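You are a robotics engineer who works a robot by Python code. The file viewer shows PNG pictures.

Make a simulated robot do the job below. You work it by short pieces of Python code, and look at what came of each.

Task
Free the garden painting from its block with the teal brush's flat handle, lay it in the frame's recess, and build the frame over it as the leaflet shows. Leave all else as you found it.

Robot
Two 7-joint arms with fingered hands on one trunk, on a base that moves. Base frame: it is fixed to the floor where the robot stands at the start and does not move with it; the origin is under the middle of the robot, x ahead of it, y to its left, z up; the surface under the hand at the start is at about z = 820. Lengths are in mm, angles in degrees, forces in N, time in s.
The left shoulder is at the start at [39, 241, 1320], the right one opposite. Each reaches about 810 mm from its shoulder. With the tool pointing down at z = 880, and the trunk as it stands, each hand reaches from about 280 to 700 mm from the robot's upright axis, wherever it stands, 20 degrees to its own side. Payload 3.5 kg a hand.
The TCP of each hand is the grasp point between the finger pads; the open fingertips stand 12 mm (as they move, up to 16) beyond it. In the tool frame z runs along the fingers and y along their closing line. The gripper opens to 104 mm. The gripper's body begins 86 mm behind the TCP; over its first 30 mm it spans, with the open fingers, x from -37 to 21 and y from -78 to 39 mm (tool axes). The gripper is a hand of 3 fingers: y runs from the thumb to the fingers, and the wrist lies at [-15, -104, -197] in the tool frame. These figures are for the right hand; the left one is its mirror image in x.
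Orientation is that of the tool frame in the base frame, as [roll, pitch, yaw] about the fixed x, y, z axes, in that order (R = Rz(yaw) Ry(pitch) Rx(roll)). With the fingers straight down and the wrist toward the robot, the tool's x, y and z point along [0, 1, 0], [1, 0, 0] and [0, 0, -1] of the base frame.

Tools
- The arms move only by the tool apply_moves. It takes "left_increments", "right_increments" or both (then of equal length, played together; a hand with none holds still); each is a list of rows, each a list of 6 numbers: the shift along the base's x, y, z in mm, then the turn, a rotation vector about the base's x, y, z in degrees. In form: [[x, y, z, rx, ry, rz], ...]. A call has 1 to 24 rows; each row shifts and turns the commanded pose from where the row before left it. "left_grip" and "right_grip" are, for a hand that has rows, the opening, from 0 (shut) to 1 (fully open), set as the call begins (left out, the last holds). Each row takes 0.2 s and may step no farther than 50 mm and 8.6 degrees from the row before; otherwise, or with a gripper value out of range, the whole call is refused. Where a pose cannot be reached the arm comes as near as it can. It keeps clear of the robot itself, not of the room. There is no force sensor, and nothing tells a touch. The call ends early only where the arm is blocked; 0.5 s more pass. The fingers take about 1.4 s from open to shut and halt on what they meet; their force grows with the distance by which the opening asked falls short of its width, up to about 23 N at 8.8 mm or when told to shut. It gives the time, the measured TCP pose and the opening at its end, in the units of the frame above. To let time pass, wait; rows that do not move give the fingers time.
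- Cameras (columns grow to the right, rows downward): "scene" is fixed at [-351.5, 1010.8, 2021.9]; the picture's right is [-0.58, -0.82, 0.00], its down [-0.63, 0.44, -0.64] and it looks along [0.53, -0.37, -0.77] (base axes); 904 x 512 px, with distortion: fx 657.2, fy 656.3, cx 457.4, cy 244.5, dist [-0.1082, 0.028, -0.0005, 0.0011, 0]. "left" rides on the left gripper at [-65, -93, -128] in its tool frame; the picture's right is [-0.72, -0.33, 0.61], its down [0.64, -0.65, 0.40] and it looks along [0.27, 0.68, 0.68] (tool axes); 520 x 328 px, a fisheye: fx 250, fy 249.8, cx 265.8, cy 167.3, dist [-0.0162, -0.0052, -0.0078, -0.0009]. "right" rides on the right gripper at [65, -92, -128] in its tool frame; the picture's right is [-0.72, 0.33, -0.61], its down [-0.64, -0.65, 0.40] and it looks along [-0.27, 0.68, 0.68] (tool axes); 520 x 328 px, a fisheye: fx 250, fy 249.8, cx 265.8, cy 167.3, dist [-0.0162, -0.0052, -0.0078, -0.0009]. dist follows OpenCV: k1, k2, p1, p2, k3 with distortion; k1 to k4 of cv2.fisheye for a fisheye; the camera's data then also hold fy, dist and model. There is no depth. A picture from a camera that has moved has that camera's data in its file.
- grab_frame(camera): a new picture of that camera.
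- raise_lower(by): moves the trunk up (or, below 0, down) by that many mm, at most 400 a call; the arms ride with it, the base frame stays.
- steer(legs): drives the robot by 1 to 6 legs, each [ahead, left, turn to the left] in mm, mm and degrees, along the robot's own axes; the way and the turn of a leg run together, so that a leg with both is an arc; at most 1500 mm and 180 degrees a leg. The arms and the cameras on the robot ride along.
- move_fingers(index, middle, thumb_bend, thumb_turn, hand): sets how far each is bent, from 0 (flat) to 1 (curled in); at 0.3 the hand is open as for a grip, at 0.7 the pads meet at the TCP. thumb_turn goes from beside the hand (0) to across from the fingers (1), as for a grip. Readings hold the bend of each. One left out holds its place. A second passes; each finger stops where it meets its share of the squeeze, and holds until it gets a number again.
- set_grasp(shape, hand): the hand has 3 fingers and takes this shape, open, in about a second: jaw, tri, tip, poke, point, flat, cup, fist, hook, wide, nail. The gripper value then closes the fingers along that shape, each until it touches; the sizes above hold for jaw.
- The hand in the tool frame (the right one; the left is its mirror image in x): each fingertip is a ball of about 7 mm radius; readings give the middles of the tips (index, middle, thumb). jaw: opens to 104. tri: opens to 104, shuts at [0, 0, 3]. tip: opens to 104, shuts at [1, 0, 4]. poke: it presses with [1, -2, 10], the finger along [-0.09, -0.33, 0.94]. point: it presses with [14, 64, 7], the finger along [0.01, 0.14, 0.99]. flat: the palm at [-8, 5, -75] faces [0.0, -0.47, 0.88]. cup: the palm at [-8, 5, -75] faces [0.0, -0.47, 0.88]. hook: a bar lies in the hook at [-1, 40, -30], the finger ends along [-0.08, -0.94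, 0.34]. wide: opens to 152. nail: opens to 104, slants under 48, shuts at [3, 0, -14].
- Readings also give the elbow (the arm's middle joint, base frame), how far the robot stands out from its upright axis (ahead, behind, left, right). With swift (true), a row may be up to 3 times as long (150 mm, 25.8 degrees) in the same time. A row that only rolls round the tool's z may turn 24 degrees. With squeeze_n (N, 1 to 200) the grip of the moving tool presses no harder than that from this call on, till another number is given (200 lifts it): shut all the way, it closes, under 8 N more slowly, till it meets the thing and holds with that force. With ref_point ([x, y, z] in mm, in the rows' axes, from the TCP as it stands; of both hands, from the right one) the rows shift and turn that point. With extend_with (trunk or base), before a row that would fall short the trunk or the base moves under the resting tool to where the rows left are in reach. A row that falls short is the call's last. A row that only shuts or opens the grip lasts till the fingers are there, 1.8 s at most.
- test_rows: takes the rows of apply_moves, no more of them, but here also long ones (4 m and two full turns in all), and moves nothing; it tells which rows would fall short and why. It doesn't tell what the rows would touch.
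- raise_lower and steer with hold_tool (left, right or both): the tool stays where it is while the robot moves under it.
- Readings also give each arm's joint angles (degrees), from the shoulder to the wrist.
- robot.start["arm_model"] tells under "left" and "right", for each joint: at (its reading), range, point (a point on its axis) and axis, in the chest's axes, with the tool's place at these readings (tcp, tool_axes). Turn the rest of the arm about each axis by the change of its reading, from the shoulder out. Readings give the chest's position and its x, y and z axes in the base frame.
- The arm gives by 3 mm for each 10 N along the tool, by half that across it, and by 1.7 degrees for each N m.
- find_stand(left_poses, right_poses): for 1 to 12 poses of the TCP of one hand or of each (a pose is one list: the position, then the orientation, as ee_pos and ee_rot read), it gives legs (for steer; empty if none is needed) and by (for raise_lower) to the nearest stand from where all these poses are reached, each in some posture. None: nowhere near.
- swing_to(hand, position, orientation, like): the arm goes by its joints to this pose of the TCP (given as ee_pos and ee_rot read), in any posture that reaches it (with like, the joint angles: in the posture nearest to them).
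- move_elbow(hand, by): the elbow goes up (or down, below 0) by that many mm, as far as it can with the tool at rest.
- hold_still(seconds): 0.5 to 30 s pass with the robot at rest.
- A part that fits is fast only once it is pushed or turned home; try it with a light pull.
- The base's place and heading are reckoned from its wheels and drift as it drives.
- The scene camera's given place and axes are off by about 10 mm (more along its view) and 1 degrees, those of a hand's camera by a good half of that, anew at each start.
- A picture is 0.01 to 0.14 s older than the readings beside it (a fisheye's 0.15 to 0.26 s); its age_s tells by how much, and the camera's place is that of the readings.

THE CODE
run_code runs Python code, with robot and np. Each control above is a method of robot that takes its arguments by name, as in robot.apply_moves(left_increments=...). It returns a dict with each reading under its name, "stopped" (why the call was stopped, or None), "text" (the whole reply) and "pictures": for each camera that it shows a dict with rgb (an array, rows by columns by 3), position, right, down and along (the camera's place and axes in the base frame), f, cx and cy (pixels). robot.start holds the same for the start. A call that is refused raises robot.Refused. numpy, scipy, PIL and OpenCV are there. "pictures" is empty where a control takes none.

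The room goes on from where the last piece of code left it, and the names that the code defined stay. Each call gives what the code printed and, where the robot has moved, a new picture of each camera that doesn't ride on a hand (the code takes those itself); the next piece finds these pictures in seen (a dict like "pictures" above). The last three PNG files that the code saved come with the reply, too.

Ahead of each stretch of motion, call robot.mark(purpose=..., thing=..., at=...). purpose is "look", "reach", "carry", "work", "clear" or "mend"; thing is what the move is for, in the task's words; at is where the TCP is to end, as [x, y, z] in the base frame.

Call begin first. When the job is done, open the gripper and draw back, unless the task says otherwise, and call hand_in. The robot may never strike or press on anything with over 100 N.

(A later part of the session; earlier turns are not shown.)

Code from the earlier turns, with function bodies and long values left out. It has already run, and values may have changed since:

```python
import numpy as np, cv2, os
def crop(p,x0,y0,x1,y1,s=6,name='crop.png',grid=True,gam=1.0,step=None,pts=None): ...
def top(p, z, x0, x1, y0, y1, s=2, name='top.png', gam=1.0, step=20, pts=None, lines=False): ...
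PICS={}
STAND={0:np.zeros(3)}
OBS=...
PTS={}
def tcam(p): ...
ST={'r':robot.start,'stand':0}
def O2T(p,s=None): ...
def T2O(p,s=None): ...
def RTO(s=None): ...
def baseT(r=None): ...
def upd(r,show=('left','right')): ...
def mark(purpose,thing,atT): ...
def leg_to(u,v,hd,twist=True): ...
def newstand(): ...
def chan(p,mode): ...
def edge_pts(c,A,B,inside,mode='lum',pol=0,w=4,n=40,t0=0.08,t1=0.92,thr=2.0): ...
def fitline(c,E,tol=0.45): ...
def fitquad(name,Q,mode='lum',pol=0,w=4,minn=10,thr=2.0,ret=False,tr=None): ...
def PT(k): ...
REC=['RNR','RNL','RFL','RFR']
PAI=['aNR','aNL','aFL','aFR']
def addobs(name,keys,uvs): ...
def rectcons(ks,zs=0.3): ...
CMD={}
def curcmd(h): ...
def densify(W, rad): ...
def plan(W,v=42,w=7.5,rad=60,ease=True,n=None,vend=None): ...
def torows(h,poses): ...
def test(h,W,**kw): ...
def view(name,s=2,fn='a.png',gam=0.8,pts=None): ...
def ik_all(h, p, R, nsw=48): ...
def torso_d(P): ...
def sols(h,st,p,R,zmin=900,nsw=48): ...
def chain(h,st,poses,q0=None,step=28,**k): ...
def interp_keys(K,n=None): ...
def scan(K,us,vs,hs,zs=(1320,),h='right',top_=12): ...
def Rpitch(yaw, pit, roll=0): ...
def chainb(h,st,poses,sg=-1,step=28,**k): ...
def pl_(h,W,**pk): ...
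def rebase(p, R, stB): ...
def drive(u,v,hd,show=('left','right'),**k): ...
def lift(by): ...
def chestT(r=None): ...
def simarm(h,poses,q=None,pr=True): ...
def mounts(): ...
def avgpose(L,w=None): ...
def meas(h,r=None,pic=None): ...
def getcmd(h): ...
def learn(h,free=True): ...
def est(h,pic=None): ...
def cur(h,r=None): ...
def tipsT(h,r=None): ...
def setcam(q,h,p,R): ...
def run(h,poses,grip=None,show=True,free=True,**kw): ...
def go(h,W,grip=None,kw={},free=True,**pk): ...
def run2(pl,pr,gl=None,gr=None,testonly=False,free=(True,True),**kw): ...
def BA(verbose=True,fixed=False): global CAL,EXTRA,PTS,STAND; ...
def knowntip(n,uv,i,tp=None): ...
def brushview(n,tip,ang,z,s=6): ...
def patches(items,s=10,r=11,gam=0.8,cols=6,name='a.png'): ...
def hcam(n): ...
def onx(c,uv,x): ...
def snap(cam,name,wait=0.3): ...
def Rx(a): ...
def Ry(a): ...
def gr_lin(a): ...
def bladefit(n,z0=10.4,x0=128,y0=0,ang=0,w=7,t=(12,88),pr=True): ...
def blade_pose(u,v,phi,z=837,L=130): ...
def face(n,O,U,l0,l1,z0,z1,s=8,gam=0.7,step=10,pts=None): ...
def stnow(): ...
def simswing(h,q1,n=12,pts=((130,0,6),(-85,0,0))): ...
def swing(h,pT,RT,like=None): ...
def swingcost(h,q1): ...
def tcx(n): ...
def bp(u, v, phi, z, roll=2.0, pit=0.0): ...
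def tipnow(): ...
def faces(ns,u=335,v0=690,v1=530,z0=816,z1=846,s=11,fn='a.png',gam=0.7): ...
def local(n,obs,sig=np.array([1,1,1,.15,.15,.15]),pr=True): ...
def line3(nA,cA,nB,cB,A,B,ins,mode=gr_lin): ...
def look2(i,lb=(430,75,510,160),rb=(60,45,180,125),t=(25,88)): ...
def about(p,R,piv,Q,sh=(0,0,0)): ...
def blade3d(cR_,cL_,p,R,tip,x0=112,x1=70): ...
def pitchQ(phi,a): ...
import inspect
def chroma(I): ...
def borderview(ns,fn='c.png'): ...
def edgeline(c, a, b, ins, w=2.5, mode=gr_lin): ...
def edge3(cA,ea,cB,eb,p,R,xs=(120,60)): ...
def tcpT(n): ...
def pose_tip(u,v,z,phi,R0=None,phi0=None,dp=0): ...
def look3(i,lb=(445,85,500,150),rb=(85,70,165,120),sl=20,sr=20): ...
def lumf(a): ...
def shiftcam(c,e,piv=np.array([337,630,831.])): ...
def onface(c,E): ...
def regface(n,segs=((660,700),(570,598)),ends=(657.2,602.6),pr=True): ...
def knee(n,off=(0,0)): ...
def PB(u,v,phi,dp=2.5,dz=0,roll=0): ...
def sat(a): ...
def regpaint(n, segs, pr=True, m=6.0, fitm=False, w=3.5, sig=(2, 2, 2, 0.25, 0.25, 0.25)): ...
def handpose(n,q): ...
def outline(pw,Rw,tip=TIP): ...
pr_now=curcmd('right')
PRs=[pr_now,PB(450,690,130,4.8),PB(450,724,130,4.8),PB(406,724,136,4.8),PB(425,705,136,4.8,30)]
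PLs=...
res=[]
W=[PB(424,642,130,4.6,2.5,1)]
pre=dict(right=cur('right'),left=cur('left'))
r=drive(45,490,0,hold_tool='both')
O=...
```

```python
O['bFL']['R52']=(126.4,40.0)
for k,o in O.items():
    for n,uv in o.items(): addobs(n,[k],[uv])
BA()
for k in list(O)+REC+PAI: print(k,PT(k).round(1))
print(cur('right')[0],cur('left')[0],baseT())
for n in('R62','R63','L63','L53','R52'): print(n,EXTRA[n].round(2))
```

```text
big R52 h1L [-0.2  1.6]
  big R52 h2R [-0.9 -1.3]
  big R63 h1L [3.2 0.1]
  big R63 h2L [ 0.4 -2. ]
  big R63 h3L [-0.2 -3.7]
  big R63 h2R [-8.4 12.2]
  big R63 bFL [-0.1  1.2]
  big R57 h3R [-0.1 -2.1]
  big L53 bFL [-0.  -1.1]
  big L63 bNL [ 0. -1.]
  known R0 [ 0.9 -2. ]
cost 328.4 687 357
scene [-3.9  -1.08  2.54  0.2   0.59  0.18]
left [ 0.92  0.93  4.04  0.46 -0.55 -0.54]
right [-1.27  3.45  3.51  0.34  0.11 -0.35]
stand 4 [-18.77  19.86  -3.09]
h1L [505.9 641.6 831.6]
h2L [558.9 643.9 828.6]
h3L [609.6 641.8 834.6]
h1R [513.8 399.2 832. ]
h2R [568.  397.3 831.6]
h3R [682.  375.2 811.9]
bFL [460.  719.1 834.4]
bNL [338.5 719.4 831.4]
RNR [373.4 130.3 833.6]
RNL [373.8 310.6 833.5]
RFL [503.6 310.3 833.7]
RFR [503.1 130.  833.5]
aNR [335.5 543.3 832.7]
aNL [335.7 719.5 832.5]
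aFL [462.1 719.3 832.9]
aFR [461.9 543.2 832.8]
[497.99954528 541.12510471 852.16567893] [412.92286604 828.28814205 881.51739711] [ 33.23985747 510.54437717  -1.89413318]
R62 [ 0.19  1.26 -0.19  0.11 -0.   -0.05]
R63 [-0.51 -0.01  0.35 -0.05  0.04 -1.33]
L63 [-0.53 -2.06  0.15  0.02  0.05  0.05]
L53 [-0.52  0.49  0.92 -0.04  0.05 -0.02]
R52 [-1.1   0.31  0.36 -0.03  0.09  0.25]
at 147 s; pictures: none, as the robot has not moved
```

```python
del OBS['h2R']['R63']; OBS['h3R']['R63']=(364,312)
addobs('R63',['h4R'],[(382,288.5)]); addobs('R57',['h4R'],[(291.7,29.7)]); addobs('R60',['h4R'],[(294.3,58.5)])
for k in O: PTS.pop(k,None)
STAND[4]=STAND[3].copy(); EXTRA.pop('R63')
BA()
for k in list(O)+['h4R']+REC+PAI: print(k,PT(k).round(1))
print(cur('right')[0],cur('left')[0],baseT())
for n in('R62','R63','L63','L53','R52'): print(n,EXTRA[n].round(2))
```

```text
known R0 [ 0.4 -2.3]
cost 102.9 691 360
scene [-4.69 -1.55  4.24  0.24  0.51  0.29]
left [ 2.44  0.11  3.9   0.6  -0.54 -0.5 ]
right [ 0.06  3.13  4.81  0.53  0.3  -0.11]
stand 4 [10.68 13.21 -1.18]
h1L [505.9 639.6 832.4]
h2L [556.6 640.6 831.7]
h3L [609.7 641.1 834.6]
h1R [508.8 400.6 832.1]
h2R [557.6 400.9 832.9]
h3R [602.2 405.1 839.1]
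bFL [460.9 717.  833. ]
bNL [336.5 718.1 831.9]
h4R [654.5 405.7 840.7]
RNR [372.4 129.2 832.8]
RNL [372.6 309.5 832.8]
RFL [502.4 309.4 832.8]
RFR [502.1 129.  832.7]
aNR [334.3 542.2 831.9]
aNL [334.5 718.2 831.7]
aFL [460.6 718.1 831.9]
aFR [460.4 542.1 831.9]
[506.02106726 541.8162378  852.16567893] [411.38450215 825.97213147 881.51739711] [ 42.54469495 495.70332619   0.02314969]
R62 [ 0.53  1.68  0.22  0.09 -0.08  0.03]
R63 [-0.   -0.31 -0.18 -0.02  0.01 -0.01]
L63 [-0.07 -0.49  0.14 -0.02  0.    0.02]
L53 [-0.46 -0.07  0.56 -0.02  0.05  0.01]
R52 [-0.43  0.3  -0.17  0.01  0.02  0.03]
at 147 s; pictures: none, as the robot has not moved
```

```python
CMD.clear()
W=[PB(448.7,648,130,4.9,-1.5,3.5)]; W2=[PB(448.7,723,130,4.9,-1.5,3.5)]
A=pl_('right',W,v=9,w=3,ease=False); B=plan([A[-1]]+W2,v=4.5,w=3,ease=False); PR_=A+B
PL_=pl_('left',[([400,778,880],Rpitch(-90,50))],n=len(PR_)-2); PL_+=[PL_[-1]]*2
print(len(PR_))
run2(PL_,PR_,testonly=True)
```

```text
20
20 every row is in reach
left fingertips at the last pose, as now bent (base frame): [[90.0, 839.0, 893.0], [106.0, 845.0, 893.0], [86.0, 867.0, 862.0]]
right fingertips at the last pose, as now bent (base frame): [[268.0, 773.0, 843.0], [284.0, 765.0, 845.0], [258.0, 742.0, 845.0]]
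at 147 s; pictures: scene
```

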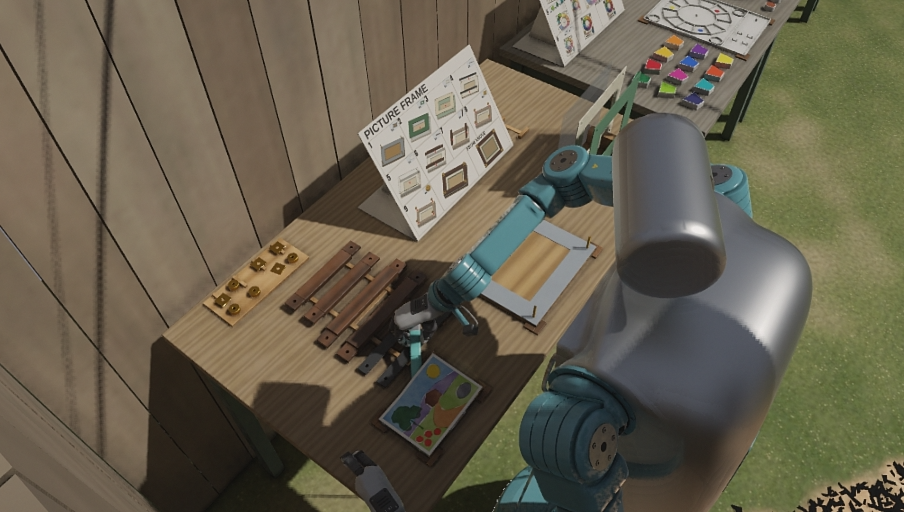

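```python
mark('work','garden painting: cut its glue with the brush handle',PR_[-1][0])
run2(PL_,PR_,gl=0.32,free=(True,False))
snap('right','R64');snap('left','L64')
view('R64',s=3,fn='a.png',gam=0.7); view('L64',s=3,fn='b.png',gam=0.7)
```

```text
left t 152.0 [400.5 779.7 880.8] z [-0.001 -0.767 -0.642] y [ 0.004 -0.642  0.767] w 32.9 elb [ 176.  918. 1044.] q [17, 38, -10, 56, 124, -102, -112]
right t 152.0 [530.1 624.2 847.1] z [ 0.007 -0.051 -0.999] y [ 0.769  0.638 -0.027] w 17.0 elb [ 354.  309. 1129.] q [65, -5, -94, 63, 37, -49, 45]
   err [array([-0.2,  1.3,  0.9]), array([-1. ,  1. , -1.1])]
at 152 s; pictures: scene, a.png, b.png
```

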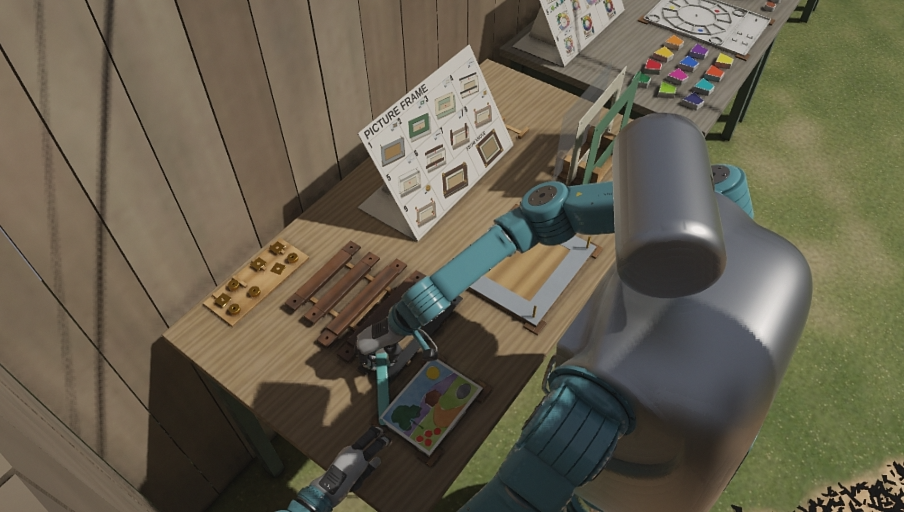

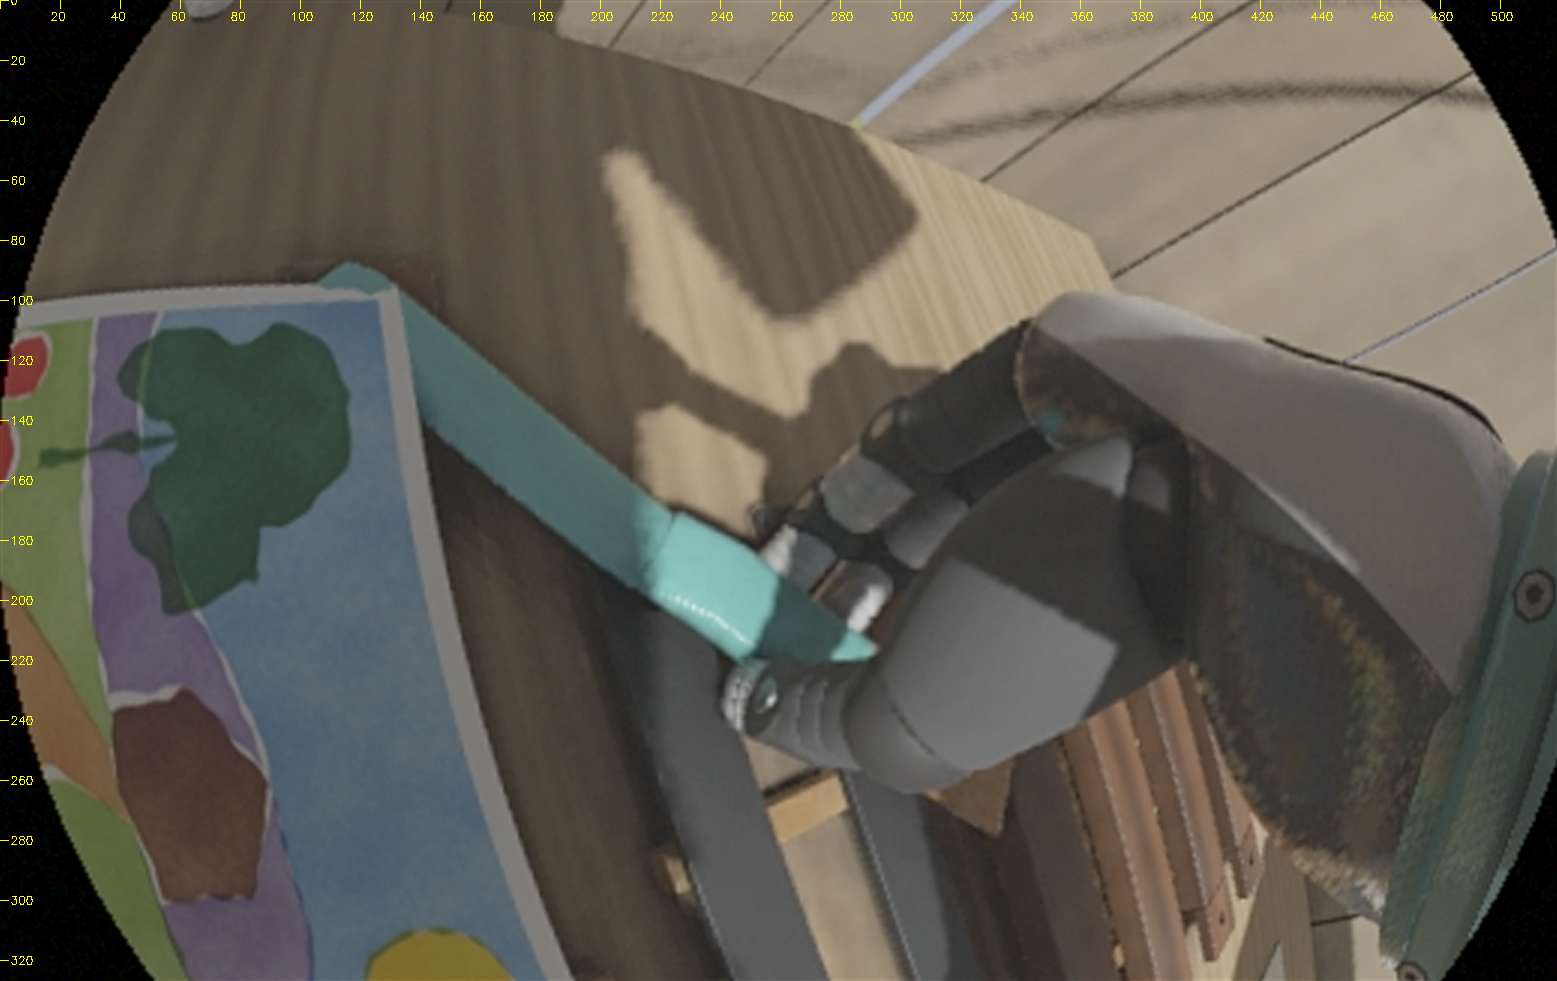

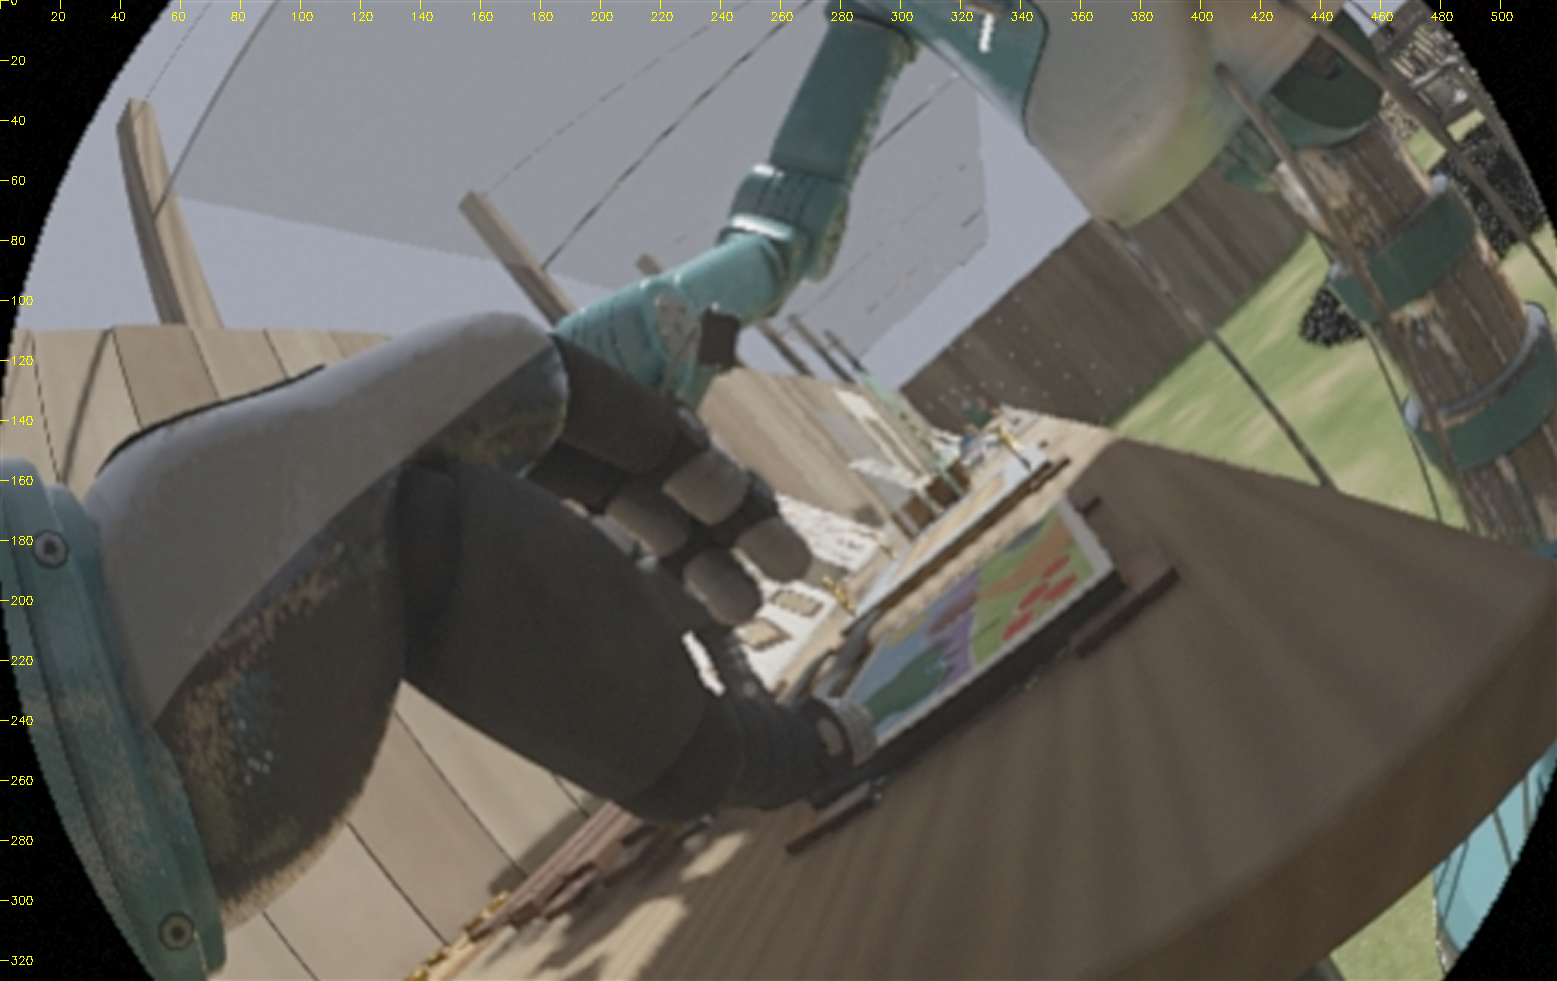

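```python
crop(PICS['R64'],80,75,160,150,s=15,name='a.png',gam=0.6,step=5)
top(tcx('R64'),832,390,480,670,745,s=13,name='b.png',gam=0.6,step=10)
```

```text
at 152 s; pictures: a.png, b.png
```

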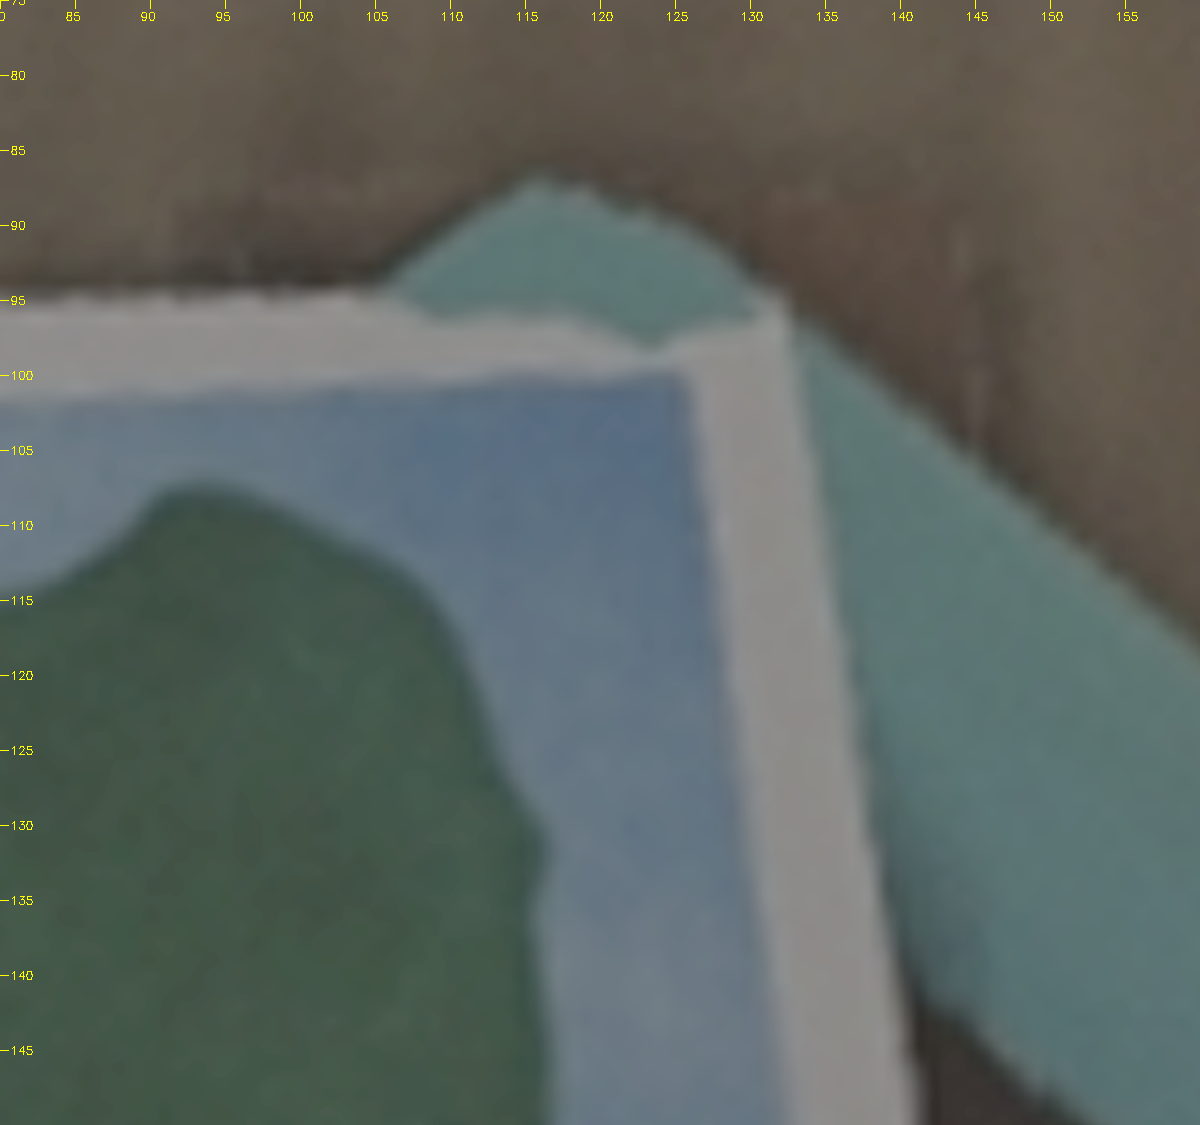

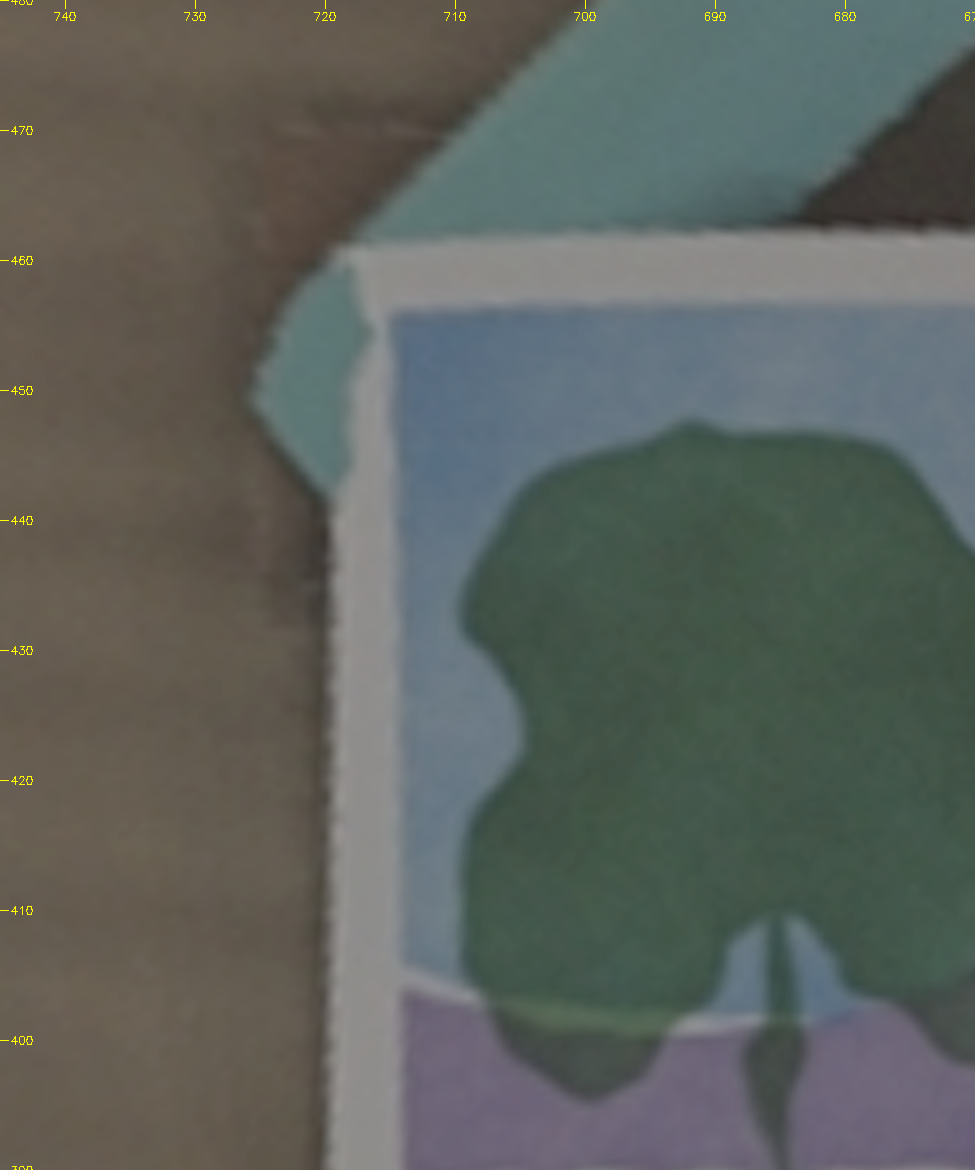

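```python
W=[PB(454,729,130,4.9,-1.5,3.5)]
mark('work','garden painting: cut its glue with the brush handle',W[-1][0])
go('right',W,v=3,w=2,free=False)
snap('right','R65')
crop(PICS['R65'],60,70,180,170,s=11,name='a.png',gam=0.6,step=5)
```

```text
right t 153.1 [535.6 629.6 848.7] z [ 0.008 -0.05  -0.999] y [ 0.769  0.639 -0.026] w 16.9 elb [ 353.  317. 1125.] q [66, -7, -94, 60, 38, -48, 43]
   err [-0.5  0.7  0.8] [ 0.28  0.17 -0.09]
at 153 s; pictures: scene, a.png
```

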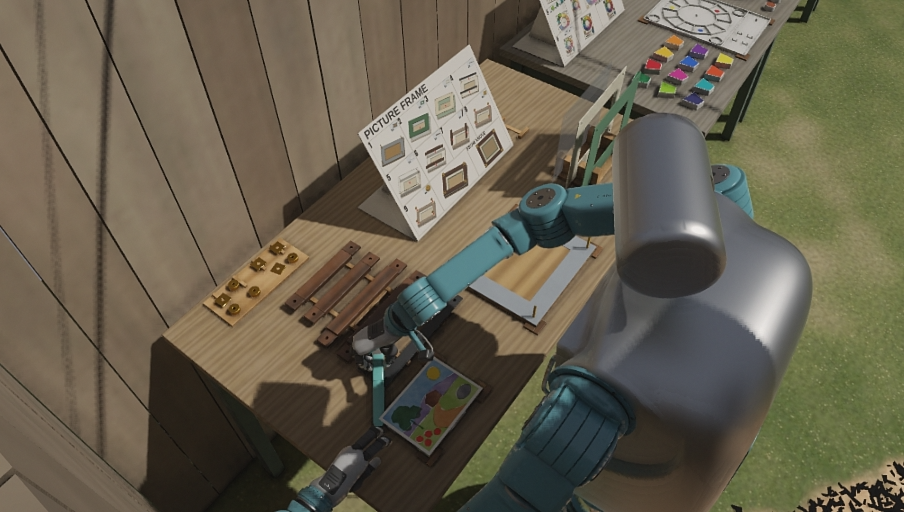

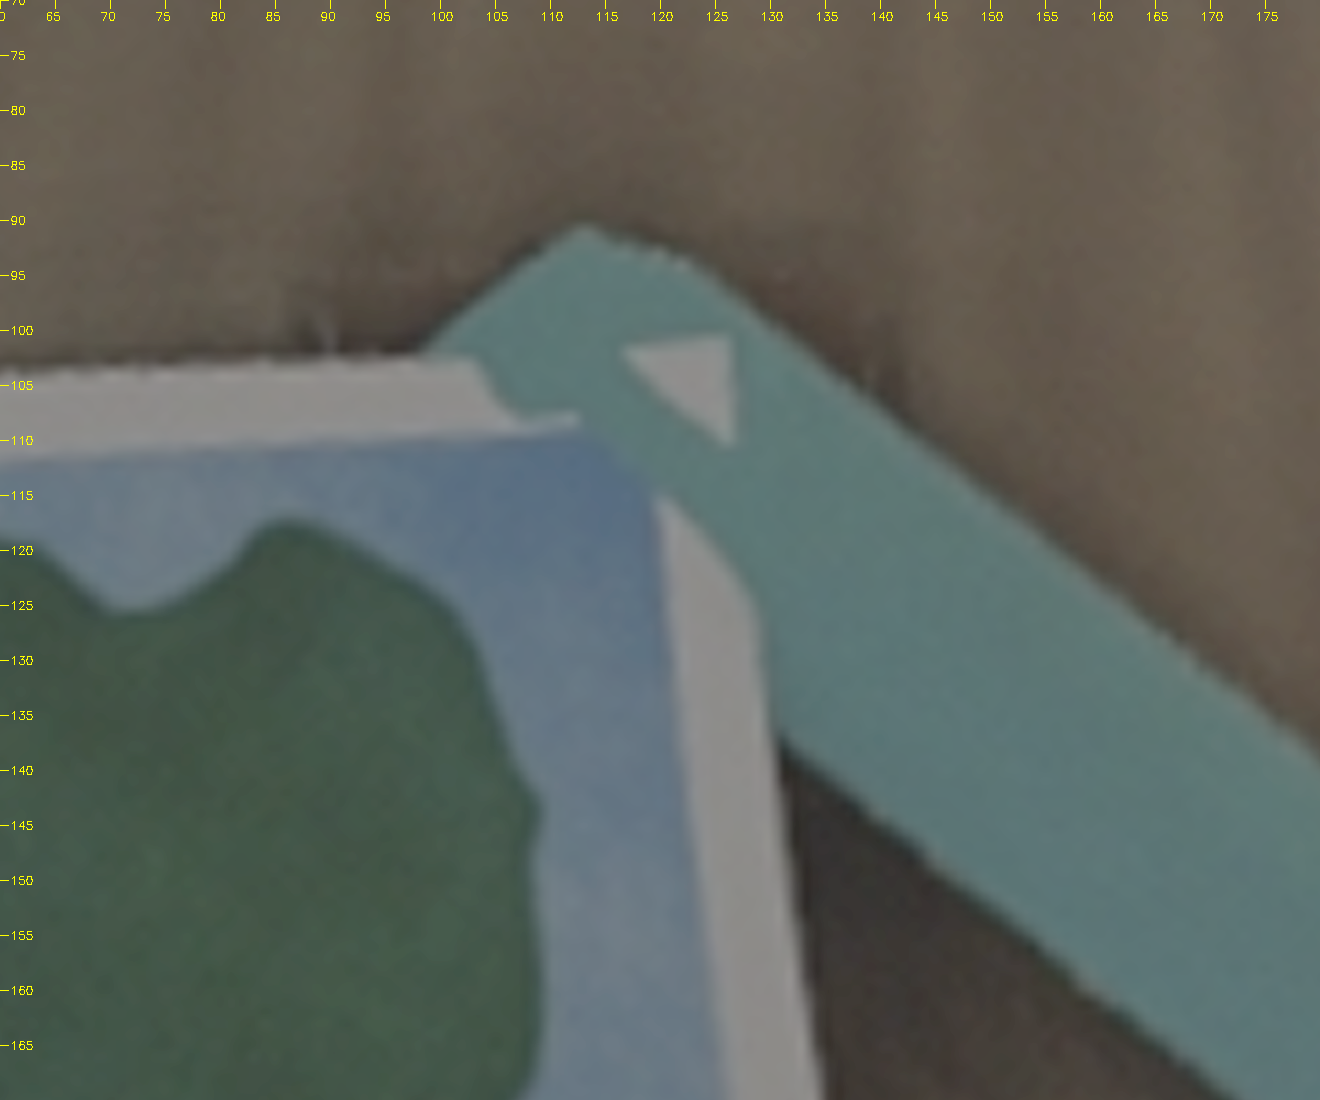

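```python
W=[PB(459.5,730.5,130,4.9,-1.2,2.5)]
mark('work','garden painting: cut its glue with the brush handle',W[-1][0])
go('right',W,v=2.5,w=2,free=False)
snap('right','R66')
crop(PICS['R66'],60,70,180,170,s=11,name='a.png',gam=0.6,step=5)
```

```text
right t 154.1 [541.2 631.5 848.6] z [ 0.023 -0.04  -0.999] y [ 0.764  0.645 -0.008] w 16.6 elb [ 350.  319. 1128.] q [66, -7, -94, 59, 38, -47, 42]
   err [-0.3  1.2  0.4] [0.23 0.08 0.28]
at 154 s; pictures: scene, a.png
```

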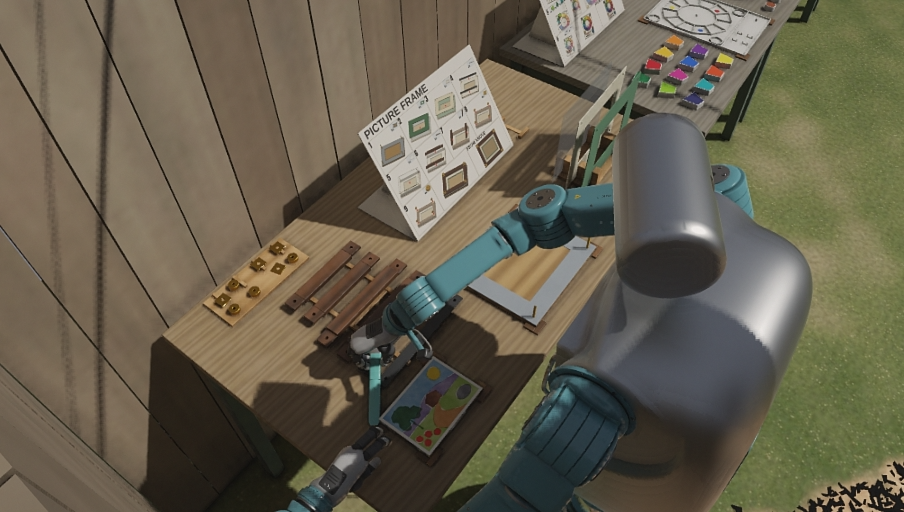

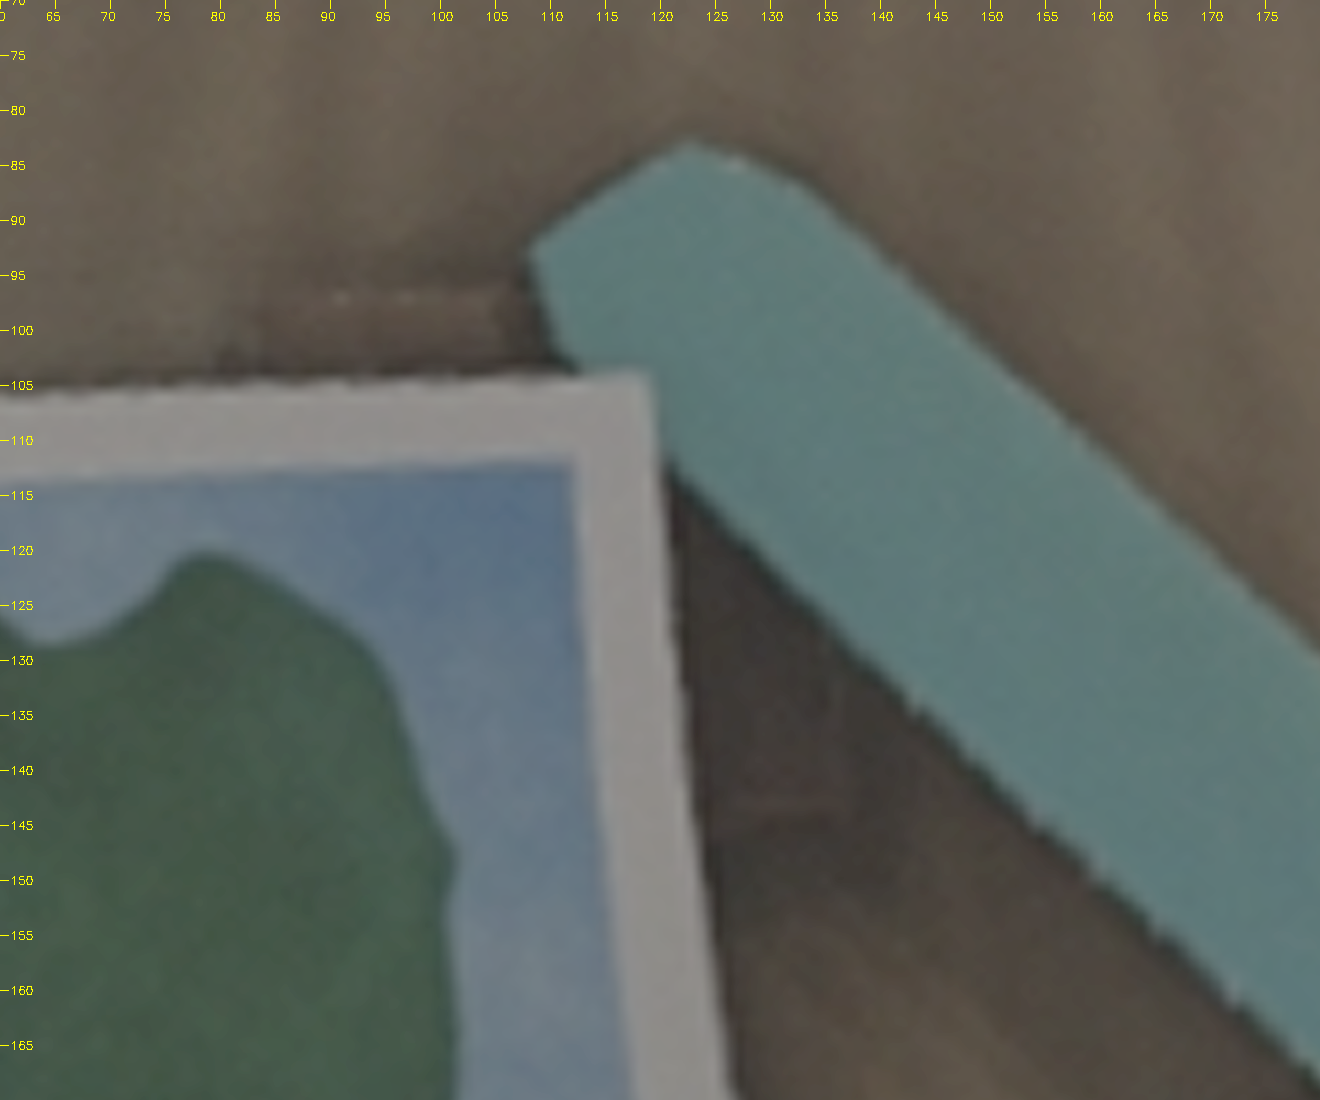

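```python
print(cur('right'),cur('left'))
```

```text
(array([541.16590254, 631.45449508, 848.57949759]), array([[-0.64454088,  0.76422922,  0.02281998],
       [ 0.7632454 ,  0.64489374, -0.03960462],
       [-0.04498347, -0.00810955, -0.99895482]])) (array([400.36577626, 779.3460668 , 880.59656923]), array([[ 0.99999453,  0.00327462, -0.00047478],
       [ 0.0017389 , -0.6421642 , -0.76656514],
       [-0.0028151 ,  0.76656012, -0.64216638]]))
at 154 s; pictures: none, as the robot has not moved
```

```python
snap('left','L67');snap('right','R67');snap('scene','S67')
view('L67',3,'a.png');view('R67',3,'b.png');view('S67',2,'c.png')
```

```text
at 154 s; pictures: a.png, b.png, c.png
```

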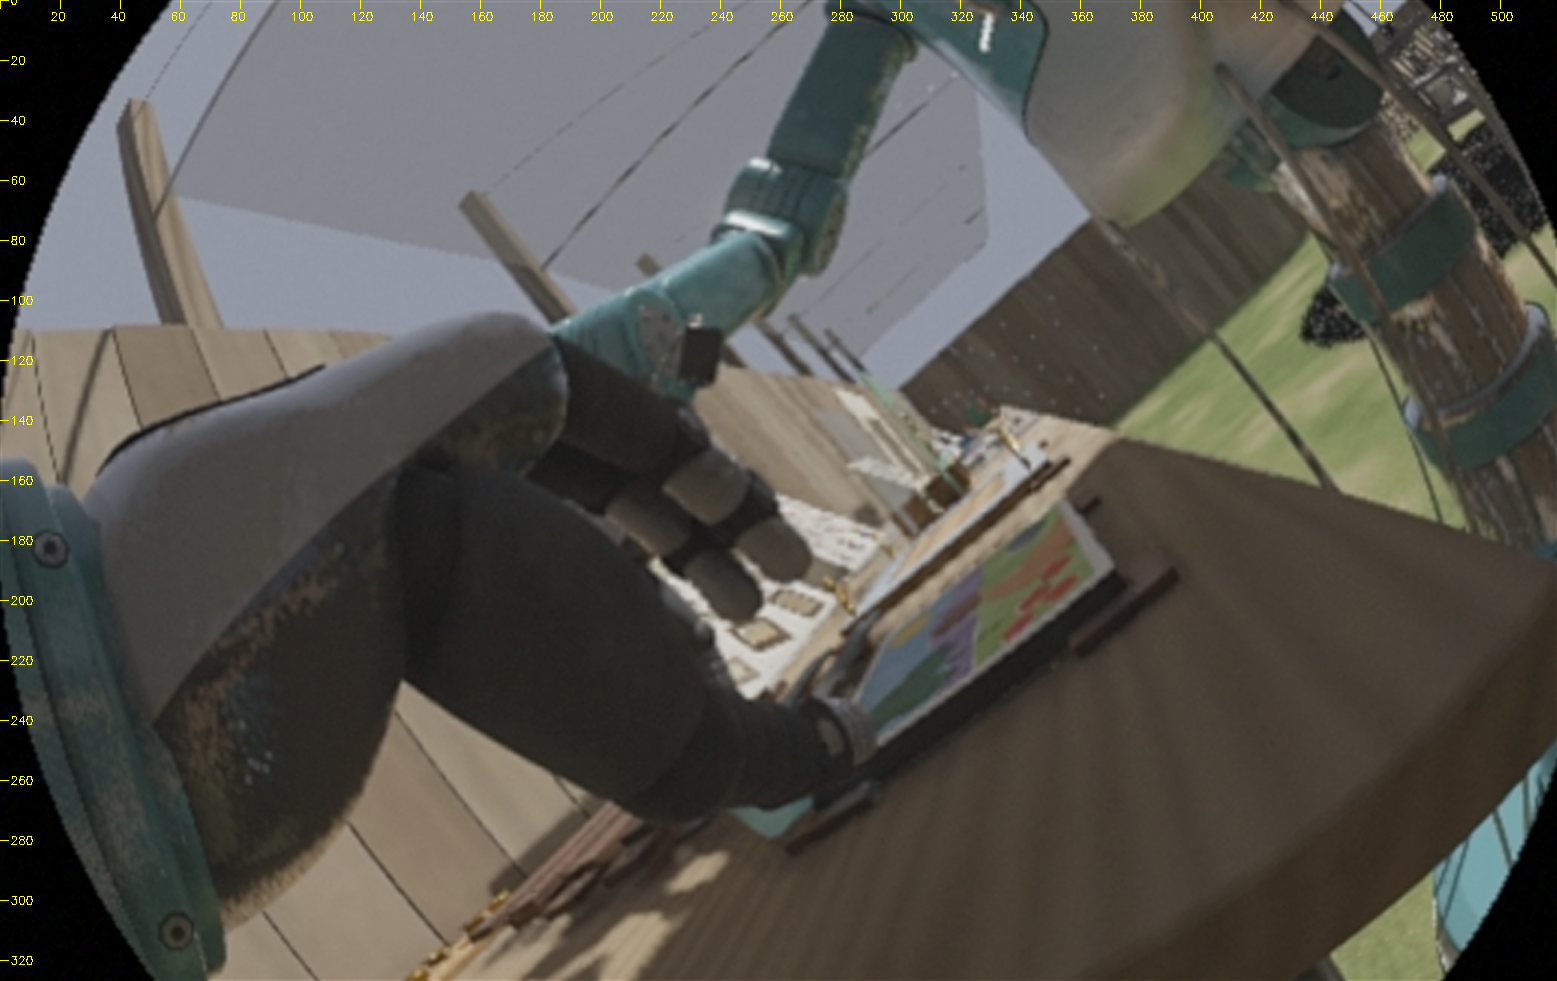

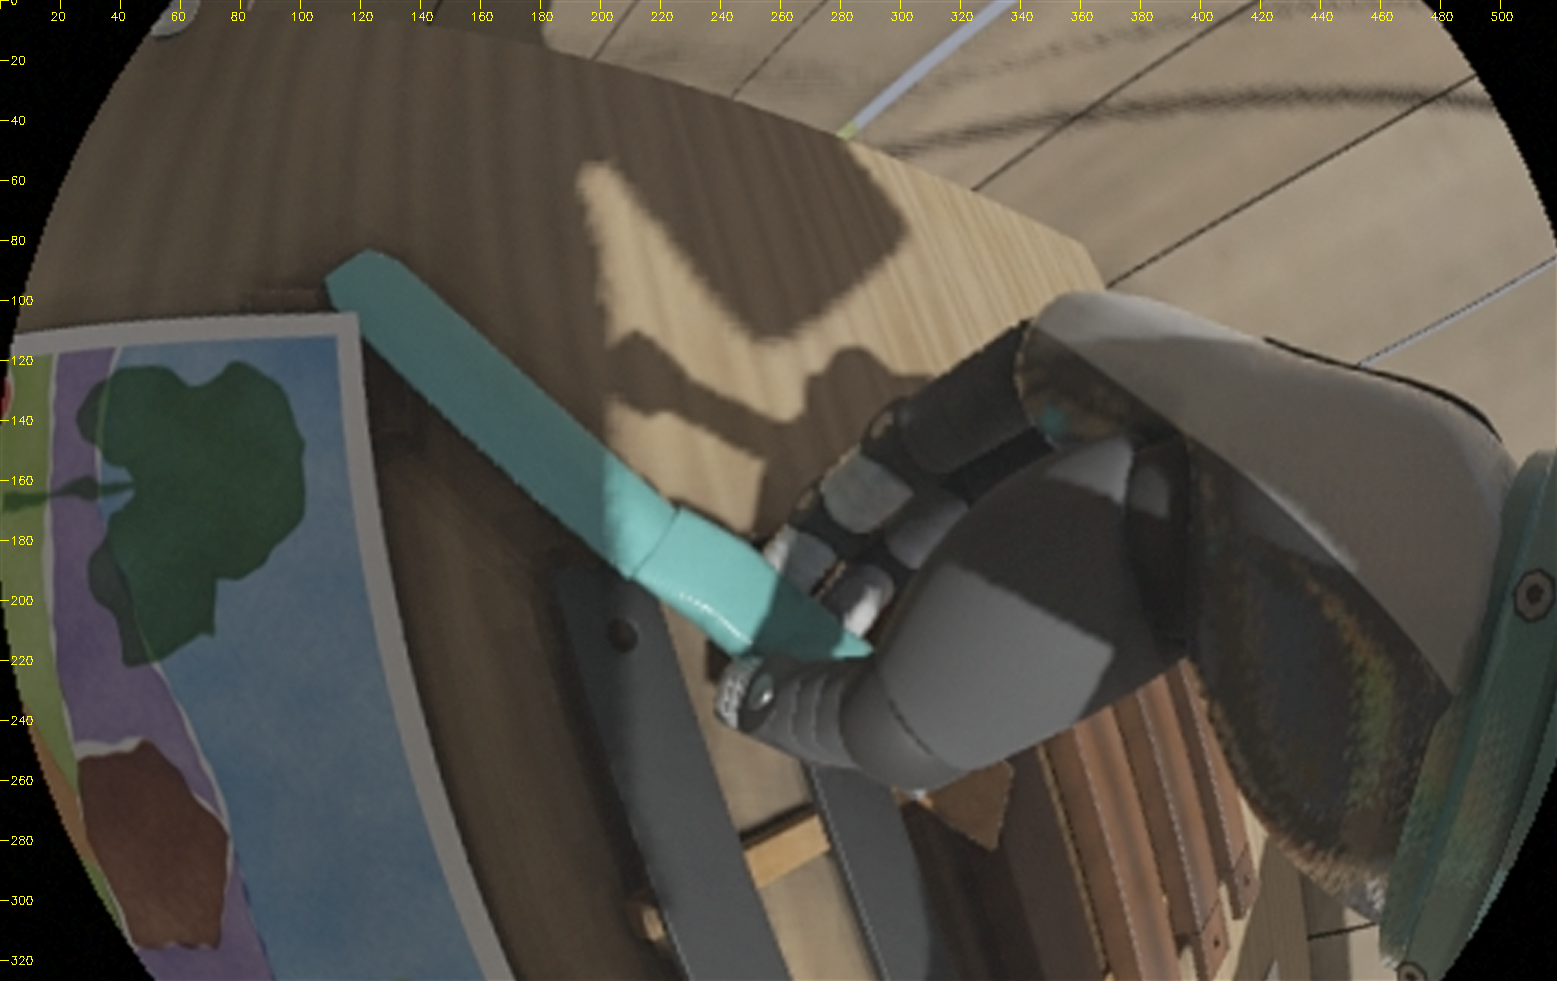

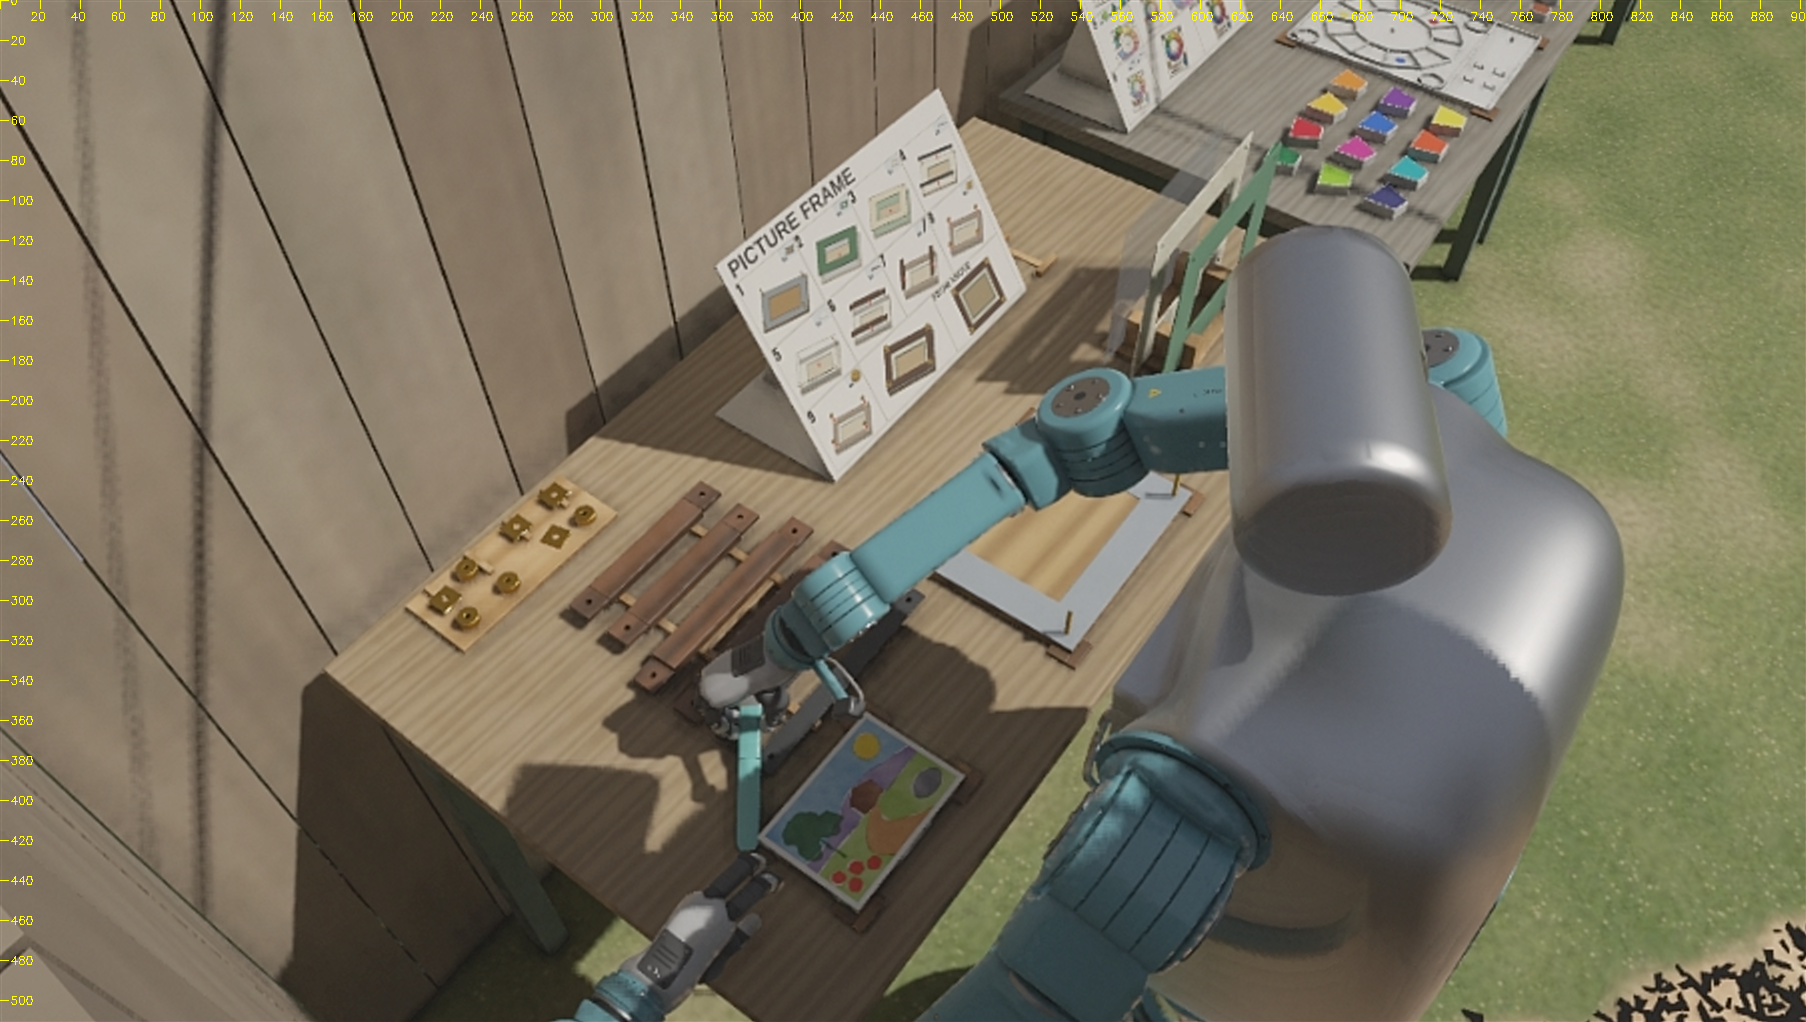

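```python
top(tcam('R67'),832,400,520,660,760,s=9,name='a.png',gam=0.7,step=10,pts=[[459.5,730.5,832],[462,718,832],[441,718,832],[420,718,832]])
crop(PICS['R67'],80,70,170,140,s=14,name='b.png',gam=0.7)
crop(PICS['L67'],230,200,340,300,s=12,name='c.png',gam=0.6)
```

```text
at 154 s; pictures: a.png, b.png, c.png
```

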